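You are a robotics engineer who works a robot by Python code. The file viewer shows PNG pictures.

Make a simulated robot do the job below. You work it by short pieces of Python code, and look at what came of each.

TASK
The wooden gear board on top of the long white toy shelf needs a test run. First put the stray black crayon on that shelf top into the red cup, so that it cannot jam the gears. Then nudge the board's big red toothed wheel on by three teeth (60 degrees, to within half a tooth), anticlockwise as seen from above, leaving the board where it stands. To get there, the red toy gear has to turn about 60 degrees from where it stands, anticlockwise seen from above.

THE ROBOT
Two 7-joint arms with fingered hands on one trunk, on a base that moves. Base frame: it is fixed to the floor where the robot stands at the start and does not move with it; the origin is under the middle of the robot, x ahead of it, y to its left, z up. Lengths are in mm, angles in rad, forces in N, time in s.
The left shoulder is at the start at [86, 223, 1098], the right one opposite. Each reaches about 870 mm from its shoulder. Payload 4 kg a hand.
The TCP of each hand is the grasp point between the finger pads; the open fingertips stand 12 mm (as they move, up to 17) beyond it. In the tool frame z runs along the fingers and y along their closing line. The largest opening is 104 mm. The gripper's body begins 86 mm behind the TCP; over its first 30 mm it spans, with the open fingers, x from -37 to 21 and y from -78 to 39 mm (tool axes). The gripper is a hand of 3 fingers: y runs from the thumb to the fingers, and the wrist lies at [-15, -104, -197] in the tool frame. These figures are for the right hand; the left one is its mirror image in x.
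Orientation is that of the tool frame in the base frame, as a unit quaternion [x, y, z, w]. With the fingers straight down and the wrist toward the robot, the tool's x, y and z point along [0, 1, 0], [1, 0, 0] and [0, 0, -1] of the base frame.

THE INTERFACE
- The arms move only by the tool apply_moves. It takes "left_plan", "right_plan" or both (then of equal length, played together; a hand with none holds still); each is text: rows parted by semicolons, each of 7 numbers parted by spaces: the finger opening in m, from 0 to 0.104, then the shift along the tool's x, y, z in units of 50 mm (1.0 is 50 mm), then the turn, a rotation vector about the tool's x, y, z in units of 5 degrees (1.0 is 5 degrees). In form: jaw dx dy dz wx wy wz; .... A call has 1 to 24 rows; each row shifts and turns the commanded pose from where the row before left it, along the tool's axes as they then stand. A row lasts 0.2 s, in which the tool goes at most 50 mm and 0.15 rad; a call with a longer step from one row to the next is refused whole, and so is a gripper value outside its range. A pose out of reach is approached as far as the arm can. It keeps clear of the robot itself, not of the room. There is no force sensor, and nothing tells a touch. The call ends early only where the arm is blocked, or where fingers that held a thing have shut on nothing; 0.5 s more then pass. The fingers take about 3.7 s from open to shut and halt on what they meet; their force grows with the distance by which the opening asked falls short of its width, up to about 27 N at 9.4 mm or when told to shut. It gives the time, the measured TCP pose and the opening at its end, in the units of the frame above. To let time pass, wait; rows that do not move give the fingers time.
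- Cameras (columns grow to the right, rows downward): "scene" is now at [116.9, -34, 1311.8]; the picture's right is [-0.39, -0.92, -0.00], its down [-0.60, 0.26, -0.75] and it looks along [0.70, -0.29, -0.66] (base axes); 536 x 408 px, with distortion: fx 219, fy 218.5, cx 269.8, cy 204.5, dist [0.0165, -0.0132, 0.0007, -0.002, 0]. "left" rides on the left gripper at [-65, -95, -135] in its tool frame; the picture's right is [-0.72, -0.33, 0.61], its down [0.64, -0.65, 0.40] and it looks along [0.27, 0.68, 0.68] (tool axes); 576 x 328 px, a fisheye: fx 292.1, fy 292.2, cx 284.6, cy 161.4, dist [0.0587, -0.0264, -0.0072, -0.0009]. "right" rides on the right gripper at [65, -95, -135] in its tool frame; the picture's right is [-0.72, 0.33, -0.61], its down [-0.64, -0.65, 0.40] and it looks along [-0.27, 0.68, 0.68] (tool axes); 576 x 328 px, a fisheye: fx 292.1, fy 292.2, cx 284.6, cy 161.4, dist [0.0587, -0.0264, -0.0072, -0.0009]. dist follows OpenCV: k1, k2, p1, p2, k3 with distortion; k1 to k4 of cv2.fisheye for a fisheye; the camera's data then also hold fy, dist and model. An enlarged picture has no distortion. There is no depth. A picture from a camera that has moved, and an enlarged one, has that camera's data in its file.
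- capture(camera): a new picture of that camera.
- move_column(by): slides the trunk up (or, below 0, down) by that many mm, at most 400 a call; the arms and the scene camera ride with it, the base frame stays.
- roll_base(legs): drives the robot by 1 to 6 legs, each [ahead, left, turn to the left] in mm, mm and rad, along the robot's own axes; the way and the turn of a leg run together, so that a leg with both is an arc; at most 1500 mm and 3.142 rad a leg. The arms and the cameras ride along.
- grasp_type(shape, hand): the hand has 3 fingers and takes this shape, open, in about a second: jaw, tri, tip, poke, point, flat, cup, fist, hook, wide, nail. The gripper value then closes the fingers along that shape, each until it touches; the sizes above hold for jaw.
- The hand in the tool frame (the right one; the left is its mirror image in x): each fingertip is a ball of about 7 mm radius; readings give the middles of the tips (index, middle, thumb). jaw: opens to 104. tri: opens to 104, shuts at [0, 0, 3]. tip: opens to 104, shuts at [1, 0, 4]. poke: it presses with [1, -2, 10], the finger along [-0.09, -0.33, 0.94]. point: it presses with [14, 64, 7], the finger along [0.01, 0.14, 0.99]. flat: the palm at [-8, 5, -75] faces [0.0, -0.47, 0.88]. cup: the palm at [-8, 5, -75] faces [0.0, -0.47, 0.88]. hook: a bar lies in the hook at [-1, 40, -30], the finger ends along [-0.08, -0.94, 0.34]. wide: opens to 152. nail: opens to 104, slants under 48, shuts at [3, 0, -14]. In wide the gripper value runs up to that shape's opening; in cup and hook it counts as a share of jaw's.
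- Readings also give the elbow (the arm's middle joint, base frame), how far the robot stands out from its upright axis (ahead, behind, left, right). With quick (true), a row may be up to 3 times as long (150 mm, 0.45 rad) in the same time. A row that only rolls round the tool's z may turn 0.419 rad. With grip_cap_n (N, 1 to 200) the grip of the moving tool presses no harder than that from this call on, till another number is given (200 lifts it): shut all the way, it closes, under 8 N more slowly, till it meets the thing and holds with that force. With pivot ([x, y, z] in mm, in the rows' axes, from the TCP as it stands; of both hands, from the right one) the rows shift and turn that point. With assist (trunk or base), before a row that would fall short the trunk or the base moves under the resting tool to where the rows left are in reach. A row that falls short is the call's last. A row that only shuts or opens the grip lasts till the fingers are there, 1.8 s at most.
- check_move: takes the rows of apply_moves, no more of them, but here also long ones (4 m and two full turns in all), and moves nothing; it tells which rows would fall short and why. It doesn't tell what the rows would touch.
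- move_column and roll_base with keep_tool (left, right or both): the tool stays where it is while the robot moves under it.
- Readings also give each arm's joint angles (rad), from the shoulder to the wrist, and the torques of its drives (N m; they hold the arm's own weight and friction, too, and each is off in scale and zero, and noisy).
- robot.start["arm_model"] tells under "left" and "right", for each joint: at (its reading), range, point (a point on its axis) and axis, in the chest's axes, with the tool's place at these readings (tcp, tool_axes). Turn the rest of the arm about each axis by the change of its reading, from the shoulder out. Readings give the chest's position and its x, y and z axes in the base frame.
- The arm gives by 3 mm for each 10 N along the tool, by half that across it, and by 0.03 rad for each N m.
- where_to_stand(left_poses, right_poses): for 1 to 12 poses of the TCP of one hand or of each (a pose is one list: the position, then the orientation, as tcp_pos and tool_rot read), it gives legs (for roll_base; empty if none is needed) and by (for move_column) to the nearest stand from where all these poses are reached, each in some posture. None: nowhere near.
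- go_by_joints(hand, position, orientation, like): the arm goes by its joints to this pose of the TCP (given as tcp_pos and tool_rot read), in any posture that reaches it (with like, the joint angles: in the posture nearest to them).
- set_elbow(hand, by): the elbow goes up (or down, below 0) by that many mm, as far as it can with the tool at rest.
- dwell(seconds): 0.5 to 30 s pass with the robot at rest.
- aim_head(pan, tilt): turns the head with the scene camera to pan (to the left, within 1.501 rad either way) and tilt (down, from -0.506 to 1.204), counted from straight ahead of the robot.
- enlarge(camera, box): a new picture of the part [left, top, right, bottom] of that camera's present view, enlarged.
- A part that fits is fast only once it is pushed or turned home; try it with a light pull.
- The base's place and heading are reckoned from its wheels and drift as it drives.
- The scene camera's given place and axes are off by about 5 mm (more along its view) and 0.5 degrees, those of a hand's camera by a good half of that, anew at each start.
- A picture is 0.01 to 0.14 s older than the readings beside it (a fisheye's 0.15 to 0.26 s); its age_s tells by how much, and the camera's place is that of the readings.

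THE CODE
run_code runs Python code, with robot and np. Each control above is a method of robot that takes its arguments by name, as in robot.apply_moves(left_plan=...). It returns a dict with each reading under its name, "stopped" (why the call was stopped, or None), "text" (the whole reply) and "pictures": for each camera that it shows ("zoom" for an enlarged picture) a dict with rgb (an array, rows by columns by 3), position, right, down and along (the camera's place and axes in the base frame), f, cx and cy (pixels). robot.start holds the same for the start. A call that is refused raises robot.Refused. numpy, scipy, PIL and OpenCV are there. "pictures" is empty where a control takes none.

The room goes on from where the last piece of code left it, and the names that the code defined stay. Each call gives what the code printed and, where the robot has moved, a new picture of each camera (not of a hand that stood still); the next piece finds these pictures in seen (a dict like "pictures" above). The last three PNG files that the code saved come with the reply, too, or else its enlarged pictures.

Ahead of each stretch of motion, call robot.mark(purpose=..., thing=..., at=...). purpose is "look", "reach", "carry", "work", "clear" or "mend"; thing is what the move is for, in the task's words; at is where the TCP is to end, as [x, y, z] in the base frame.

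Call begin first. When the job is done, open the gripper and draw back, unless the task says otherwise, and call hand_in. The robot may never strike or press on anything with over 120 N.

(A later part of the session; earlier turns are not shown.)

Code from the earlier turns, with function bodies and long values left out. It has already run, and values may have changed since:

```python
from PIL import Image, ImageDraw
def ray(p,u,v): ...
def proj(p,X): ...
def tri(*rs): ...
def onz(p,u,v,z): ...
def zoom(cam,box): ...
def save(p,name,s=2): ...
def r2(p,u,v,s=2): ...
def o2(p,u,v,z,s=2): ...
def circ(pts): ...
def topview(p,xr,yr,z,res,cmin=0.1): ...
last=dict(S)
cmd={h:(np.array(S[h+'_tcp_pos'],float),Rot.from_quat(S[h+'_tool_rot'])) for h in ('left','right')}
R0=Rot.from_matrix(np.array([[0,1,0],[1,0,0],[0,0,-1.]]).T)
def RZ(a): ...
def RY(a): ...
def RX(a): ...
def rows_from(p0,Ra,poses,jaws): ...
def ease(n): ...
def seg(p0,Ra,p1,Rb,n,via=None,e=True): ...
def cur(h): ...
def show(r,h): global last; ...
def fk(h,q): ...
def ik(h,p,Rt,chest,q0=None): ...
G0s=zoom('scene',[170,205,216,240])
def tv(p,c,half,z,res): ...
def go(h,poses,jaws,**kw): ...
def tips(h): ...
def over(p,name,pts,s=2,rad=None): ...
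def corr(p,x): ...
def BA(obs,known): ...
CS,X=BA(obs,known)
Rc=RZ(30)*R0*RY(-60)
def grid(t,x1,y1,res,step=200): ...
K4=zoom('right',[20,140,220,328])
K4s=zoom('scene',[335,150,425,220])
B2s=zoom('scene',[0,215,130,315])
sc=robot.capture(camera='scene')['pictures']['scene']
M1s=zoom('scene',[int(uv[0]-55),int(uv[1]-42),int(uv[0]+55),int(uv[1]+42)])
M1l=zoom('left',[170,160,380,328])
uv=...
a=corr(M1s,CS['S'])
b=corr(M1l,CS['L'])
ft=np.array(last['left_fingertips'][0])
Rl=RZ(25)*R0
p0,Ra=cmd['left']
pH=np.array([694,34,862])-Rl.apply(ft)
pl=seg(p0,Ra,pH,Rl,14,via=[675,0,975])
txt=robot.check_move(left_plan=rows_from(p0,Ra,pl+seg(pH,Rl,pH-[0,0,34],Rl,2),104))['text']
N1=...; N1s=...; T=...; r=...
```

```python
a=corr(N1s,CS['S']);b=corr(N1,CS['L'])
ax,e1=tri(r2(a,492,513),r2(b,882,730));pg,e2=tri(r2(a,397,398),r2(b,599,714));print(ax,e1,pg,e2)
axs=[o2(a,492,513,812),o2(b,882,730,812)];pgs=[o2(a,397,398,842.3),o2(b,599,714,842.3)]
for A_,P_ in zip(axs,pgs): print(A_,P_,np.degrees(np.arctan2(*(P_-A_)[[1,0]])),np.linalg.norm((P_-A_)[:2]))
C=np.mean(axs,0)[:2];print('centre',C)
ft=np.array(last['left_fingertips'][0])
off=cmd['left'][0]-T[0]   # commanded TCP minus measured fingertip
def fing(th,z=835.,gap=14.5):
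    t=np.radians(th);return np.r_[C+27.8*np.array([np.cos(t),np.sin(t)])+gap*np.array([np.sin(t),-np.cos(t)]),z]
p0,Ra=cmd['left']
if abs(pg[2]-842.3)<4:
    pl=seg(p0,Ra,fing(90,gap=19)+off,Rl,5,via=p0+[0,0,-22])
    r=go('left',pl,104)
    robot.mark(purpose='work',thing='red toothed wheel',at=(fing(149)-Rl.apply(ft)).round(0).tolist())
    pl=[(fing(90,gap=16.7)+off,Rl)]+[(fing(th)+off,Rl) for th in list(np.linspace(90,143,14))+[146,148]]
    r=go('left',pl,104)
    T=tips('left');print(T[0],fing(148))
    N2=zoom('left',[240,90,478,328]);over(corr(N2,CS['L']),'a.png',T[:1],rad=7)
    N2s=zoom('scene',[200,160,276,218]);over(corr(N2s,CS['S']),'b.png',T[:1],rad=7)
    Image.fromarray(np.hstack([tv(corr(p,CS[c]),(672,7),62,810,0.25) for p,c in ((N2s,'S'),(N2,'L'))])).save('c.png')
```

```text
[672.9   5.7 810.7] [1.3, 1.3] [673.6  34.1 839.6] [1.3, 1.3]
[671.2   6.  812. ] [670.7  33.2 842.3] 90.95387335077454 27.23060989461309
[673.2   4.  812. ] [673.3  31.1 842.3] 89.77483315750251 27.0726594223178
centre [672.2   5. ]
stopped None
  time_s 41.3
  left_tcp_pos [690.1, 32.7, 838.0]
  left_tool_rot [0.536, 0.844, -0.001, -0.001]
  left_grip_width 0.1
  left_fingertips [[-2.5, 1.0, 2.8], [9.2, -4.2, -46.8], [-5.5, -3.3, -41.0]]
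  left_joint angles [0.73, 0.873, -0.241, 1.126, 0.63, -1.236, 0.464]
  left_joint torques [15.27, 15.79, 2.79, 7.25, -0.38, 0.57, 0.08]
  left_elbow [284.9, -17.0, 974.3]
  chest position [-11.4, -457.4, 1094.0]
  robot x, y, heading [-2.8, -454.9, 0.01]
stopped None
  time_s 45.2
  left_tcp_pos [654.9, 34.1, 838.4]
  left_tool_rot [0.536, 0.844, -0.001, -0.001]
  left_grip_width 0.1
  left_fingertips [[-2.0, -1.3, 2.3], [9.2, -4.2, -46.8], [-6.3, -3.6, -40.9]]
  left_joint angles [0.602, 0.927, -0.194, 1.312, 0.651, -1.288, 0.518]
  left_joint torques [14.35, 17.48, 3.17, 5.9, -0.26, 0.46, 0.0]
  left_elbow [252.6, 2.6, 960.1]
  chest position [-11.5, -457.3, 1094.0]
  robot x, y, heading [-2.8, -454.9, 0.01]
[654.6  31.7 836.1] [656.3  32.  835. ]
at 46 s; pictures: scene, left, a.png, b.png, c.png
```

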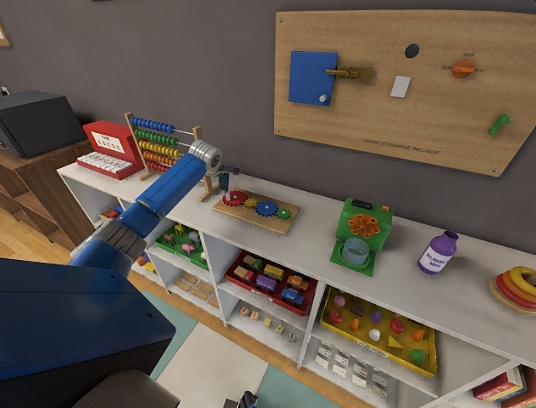

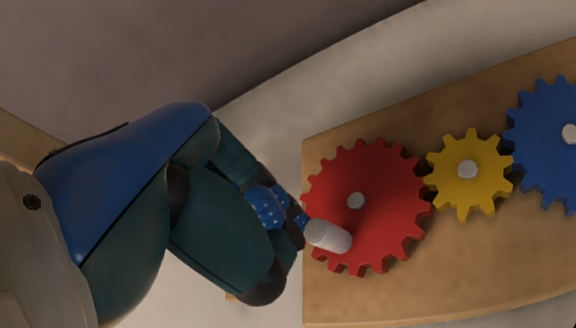

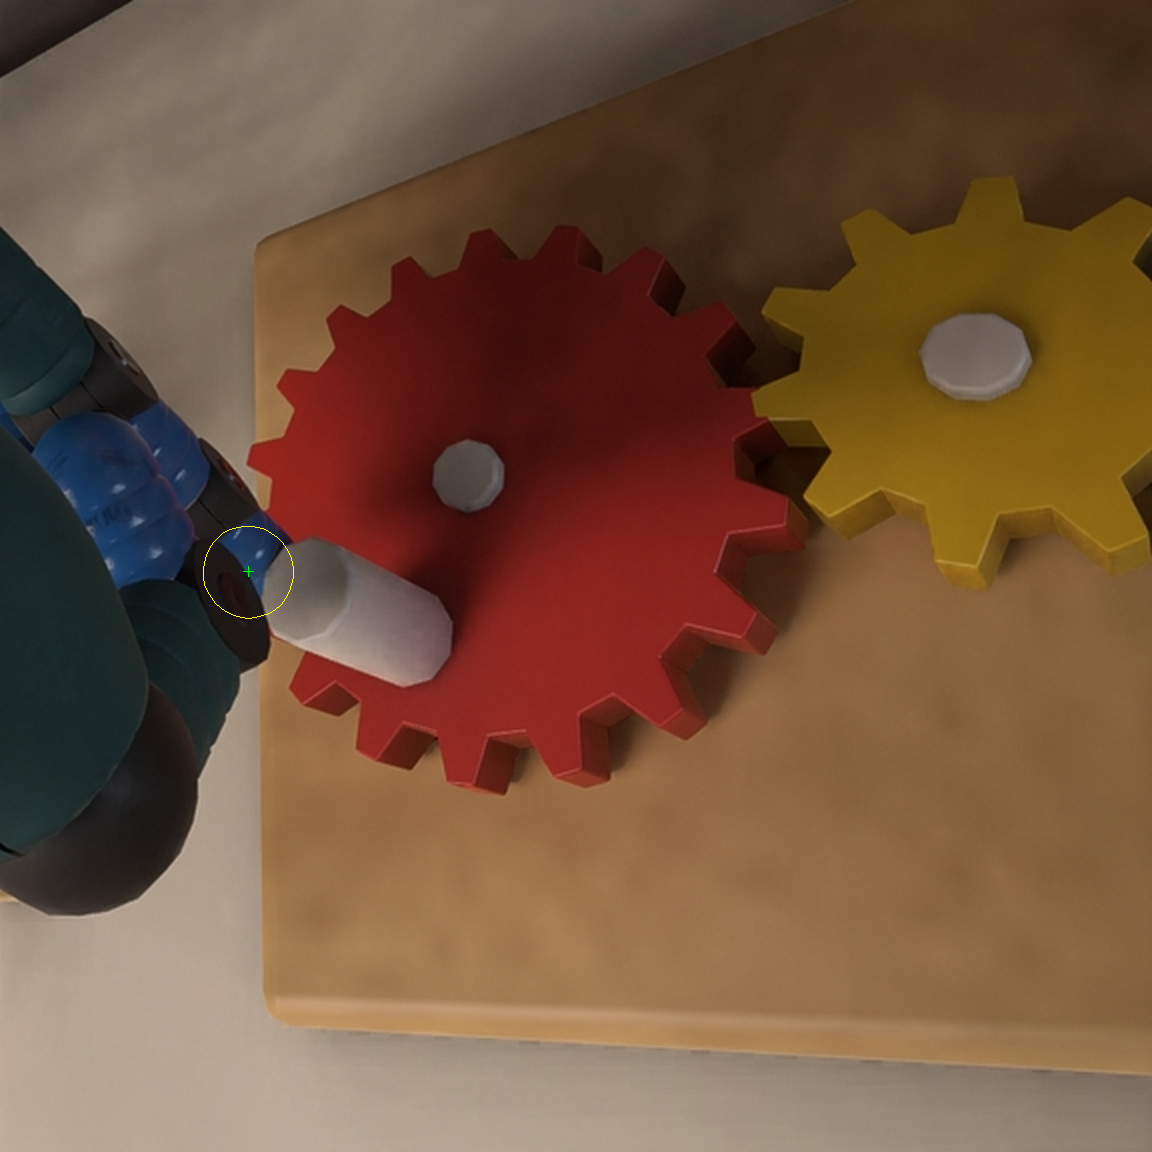

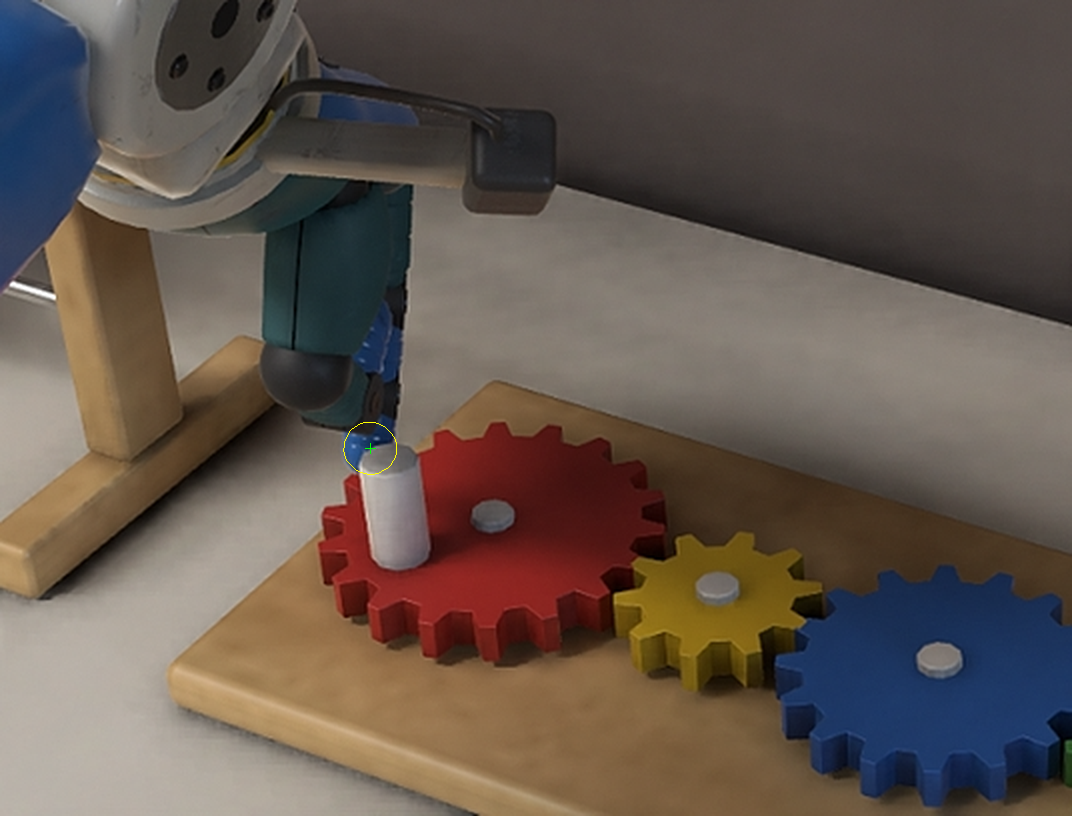

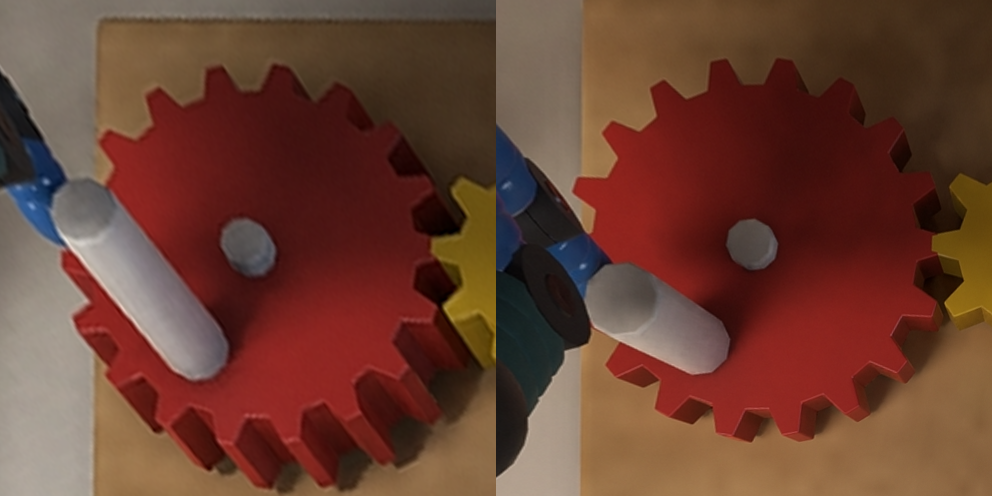

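```python
robot.mark(purpose='clear',thing='red toothed wheel',at=[530,-60,960])
p0,Ra=cmd['left']
p1=p0+[2.5,4,14]
pl=[(p0+[1.3,2.2,1.5],Rl),(p0+[2.3,3.8,6],Rl),(p1,Rl)]+seg(p1,Rl,[530,-60,960],Rl,10,via=p1+[0,0,85])
r=go('left',pl,104)
r=robot.grasp_type(shape='jaw',hand='left'); show(r,'left')
N3s=zoom('scene',[200,160,276,218]);save(N3s,'a.png')
pl_=robot.capture(camera='left')['pictures']['left'];uv=proj(pl_,[672,-10,810])[0];print(uv)
N3=zoom('left',[max(0,int(uv[0]-70)),max(0,int(uv[1]-70)),min(576,int(uv[0]+70)),min(328,int(uv[1]+70))])
Image.fromarray(np.hstack([tv(corr(p,CS[c]),cc,62,810,0.25) for p,c,cc in ((G0s,'S',(674,2)),(N3s,'S',(672,6)),(N3,'L',(672,6)))])).save('b.png')
K5=zoom('right',[80,120,230,270]);save(K5,'c.png')
a=corr(N2s,CS['S']);A_=o2(a,493,513,812);P_=o2(a,390,459,842.3);print(A_,np.degrees(np.arctan2(*(P_-A_)[[1,0]]))-90.95)
```

```text
stopped None
  time_s 48.9
  left_tcp_pos [531.2, -58.3, 957.5]
  left_tool_rot [0.536, 0.845, 0.0, 0.0]
  left_grip_width 0.1
  left_fingertips [[-2.3, -0.5, 2.5], [9.2, -4.2, -46.8], [-6.3, -3.6, -40.9]]
  left_joint angles [0.456, 1.094, -0.014, 2.002, 0.799, -1.752, 0.836]
  left_joint torques [11.46, 15.21, 3.48, 3.14, -0.48, 0.4, 0.05]
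  left_elbow [202.9, 43.1, 982.1]
  chest position [-11.6, -457.3, 1095.4]
  robot x, y, heading [-2.8, -454.9, 0.01]
stopped None
  time_s 49.9
  left_tcp_pos [531.6, -58.1, 956.6]
  left_tool_rot [0.536, 0.844, -0.003, -0.001]
  left_grip_width 93.7
  left_fingertips [[-4.8, 52.6, 5.1], [10.7, 53.9, 3.2], [-0.5, -55.4, 3.0]]
  left_joint angles [0.459, 1.094, -0.016, 1.997, 0.803, -1.754, 0.833]
  left_joint torques [11.46, 15.85, 3.59, 3.73, -0.62, 0.47, 0.06]
  left_elbow [202.3, 42.6, 982.8]
  chest position [-11.2, -457.2, 1095.4]
  robot x, y, heading [-2.8, -454.9, 0.01]
[330.  152.4]
[671.2   5.8 812. ] 62.75090223996442
at 51 s; pictures: scene, left, a.png, b.png, c.png
```

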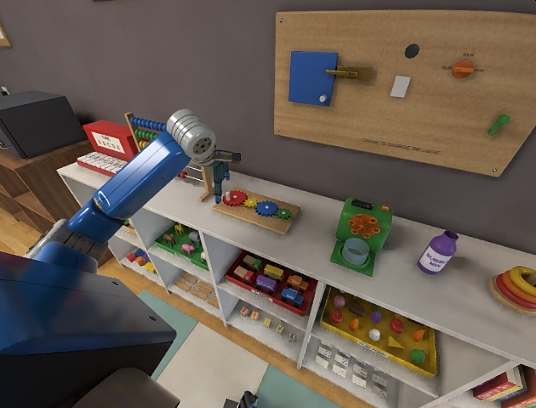

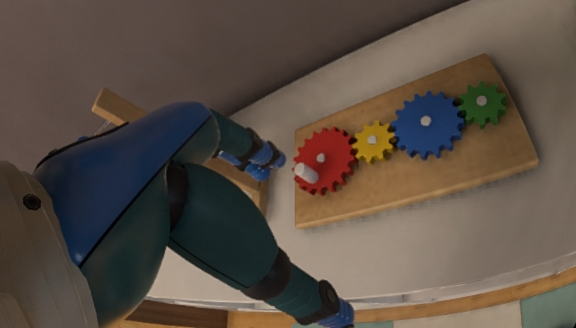

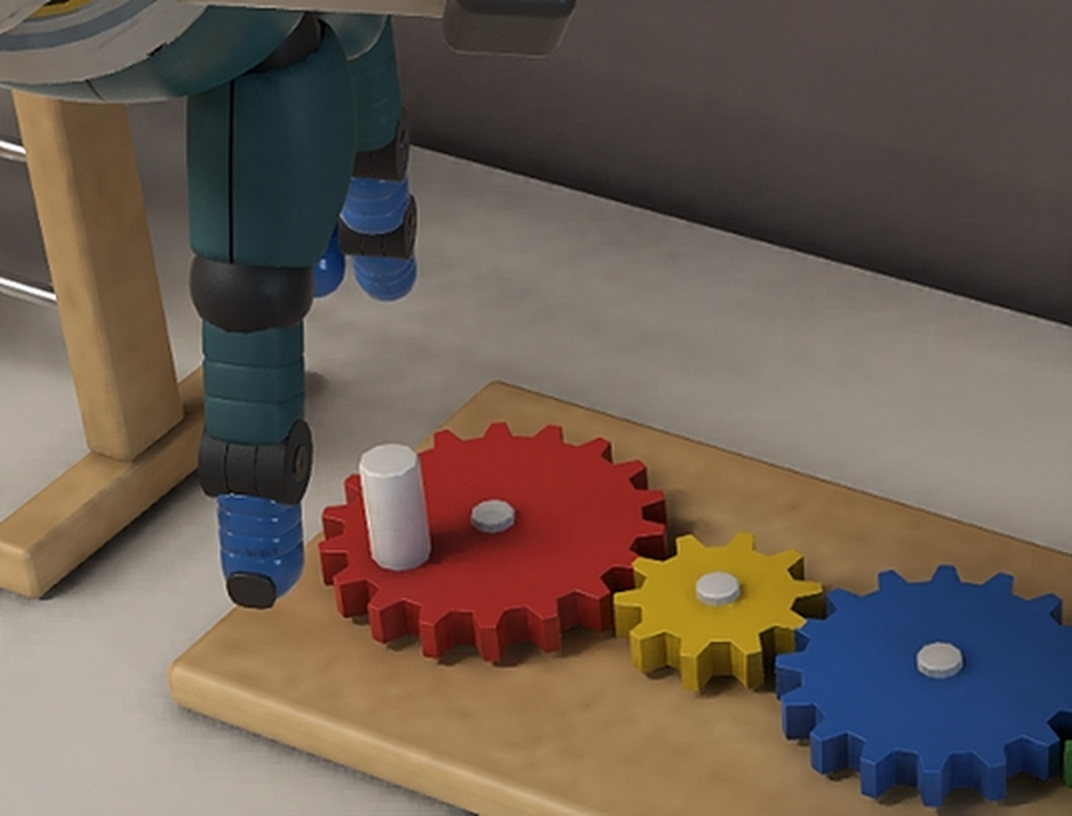

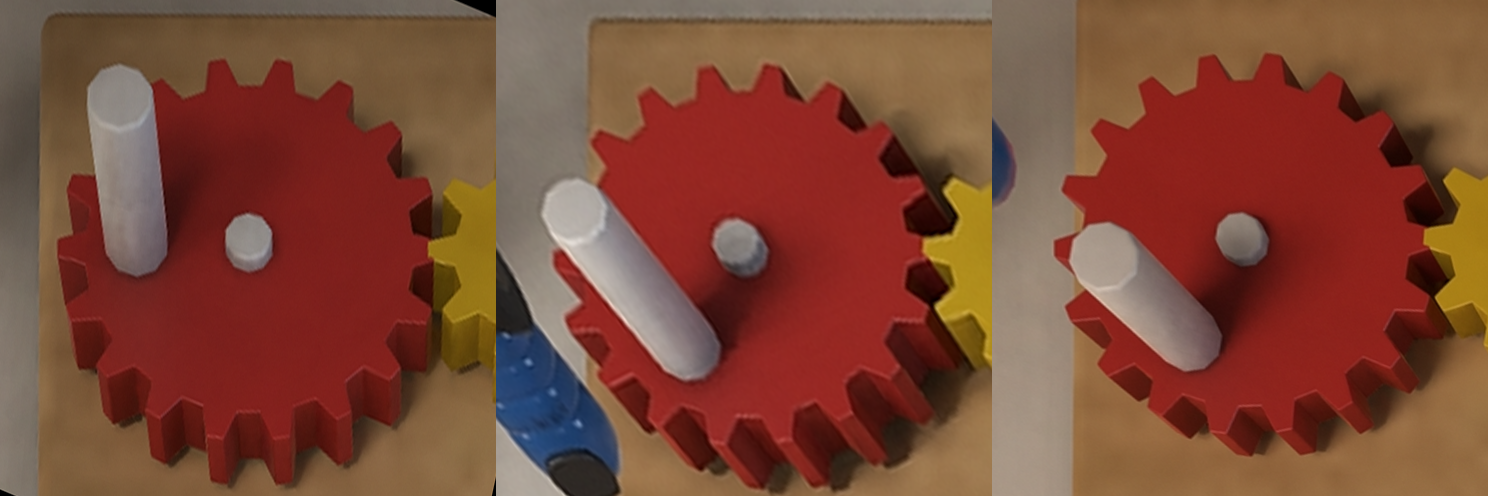

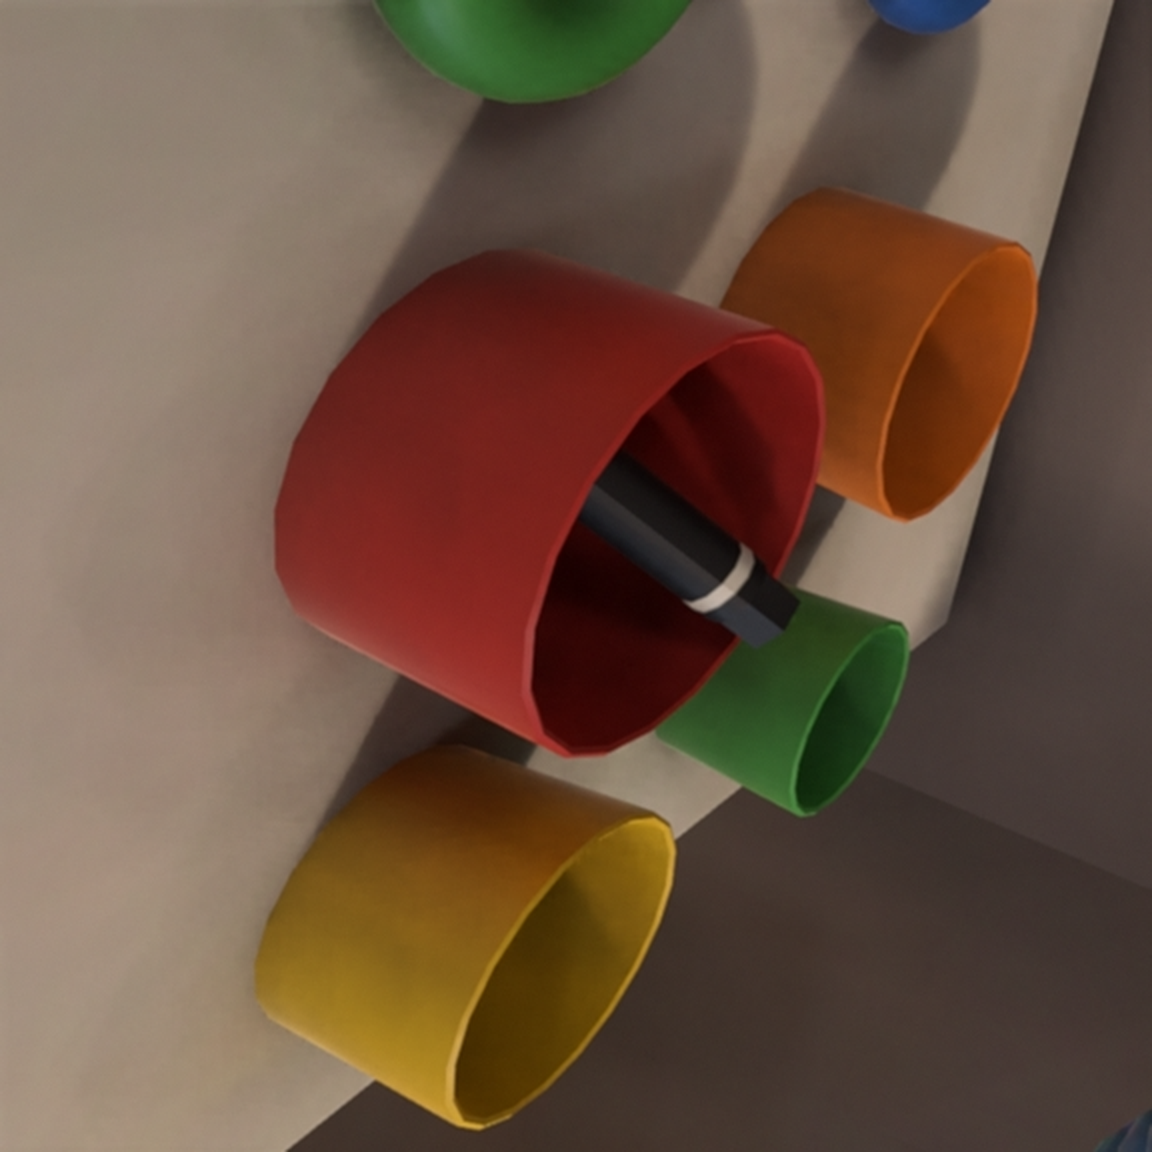

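Request:
hand_in()

```text
Handed in.
```

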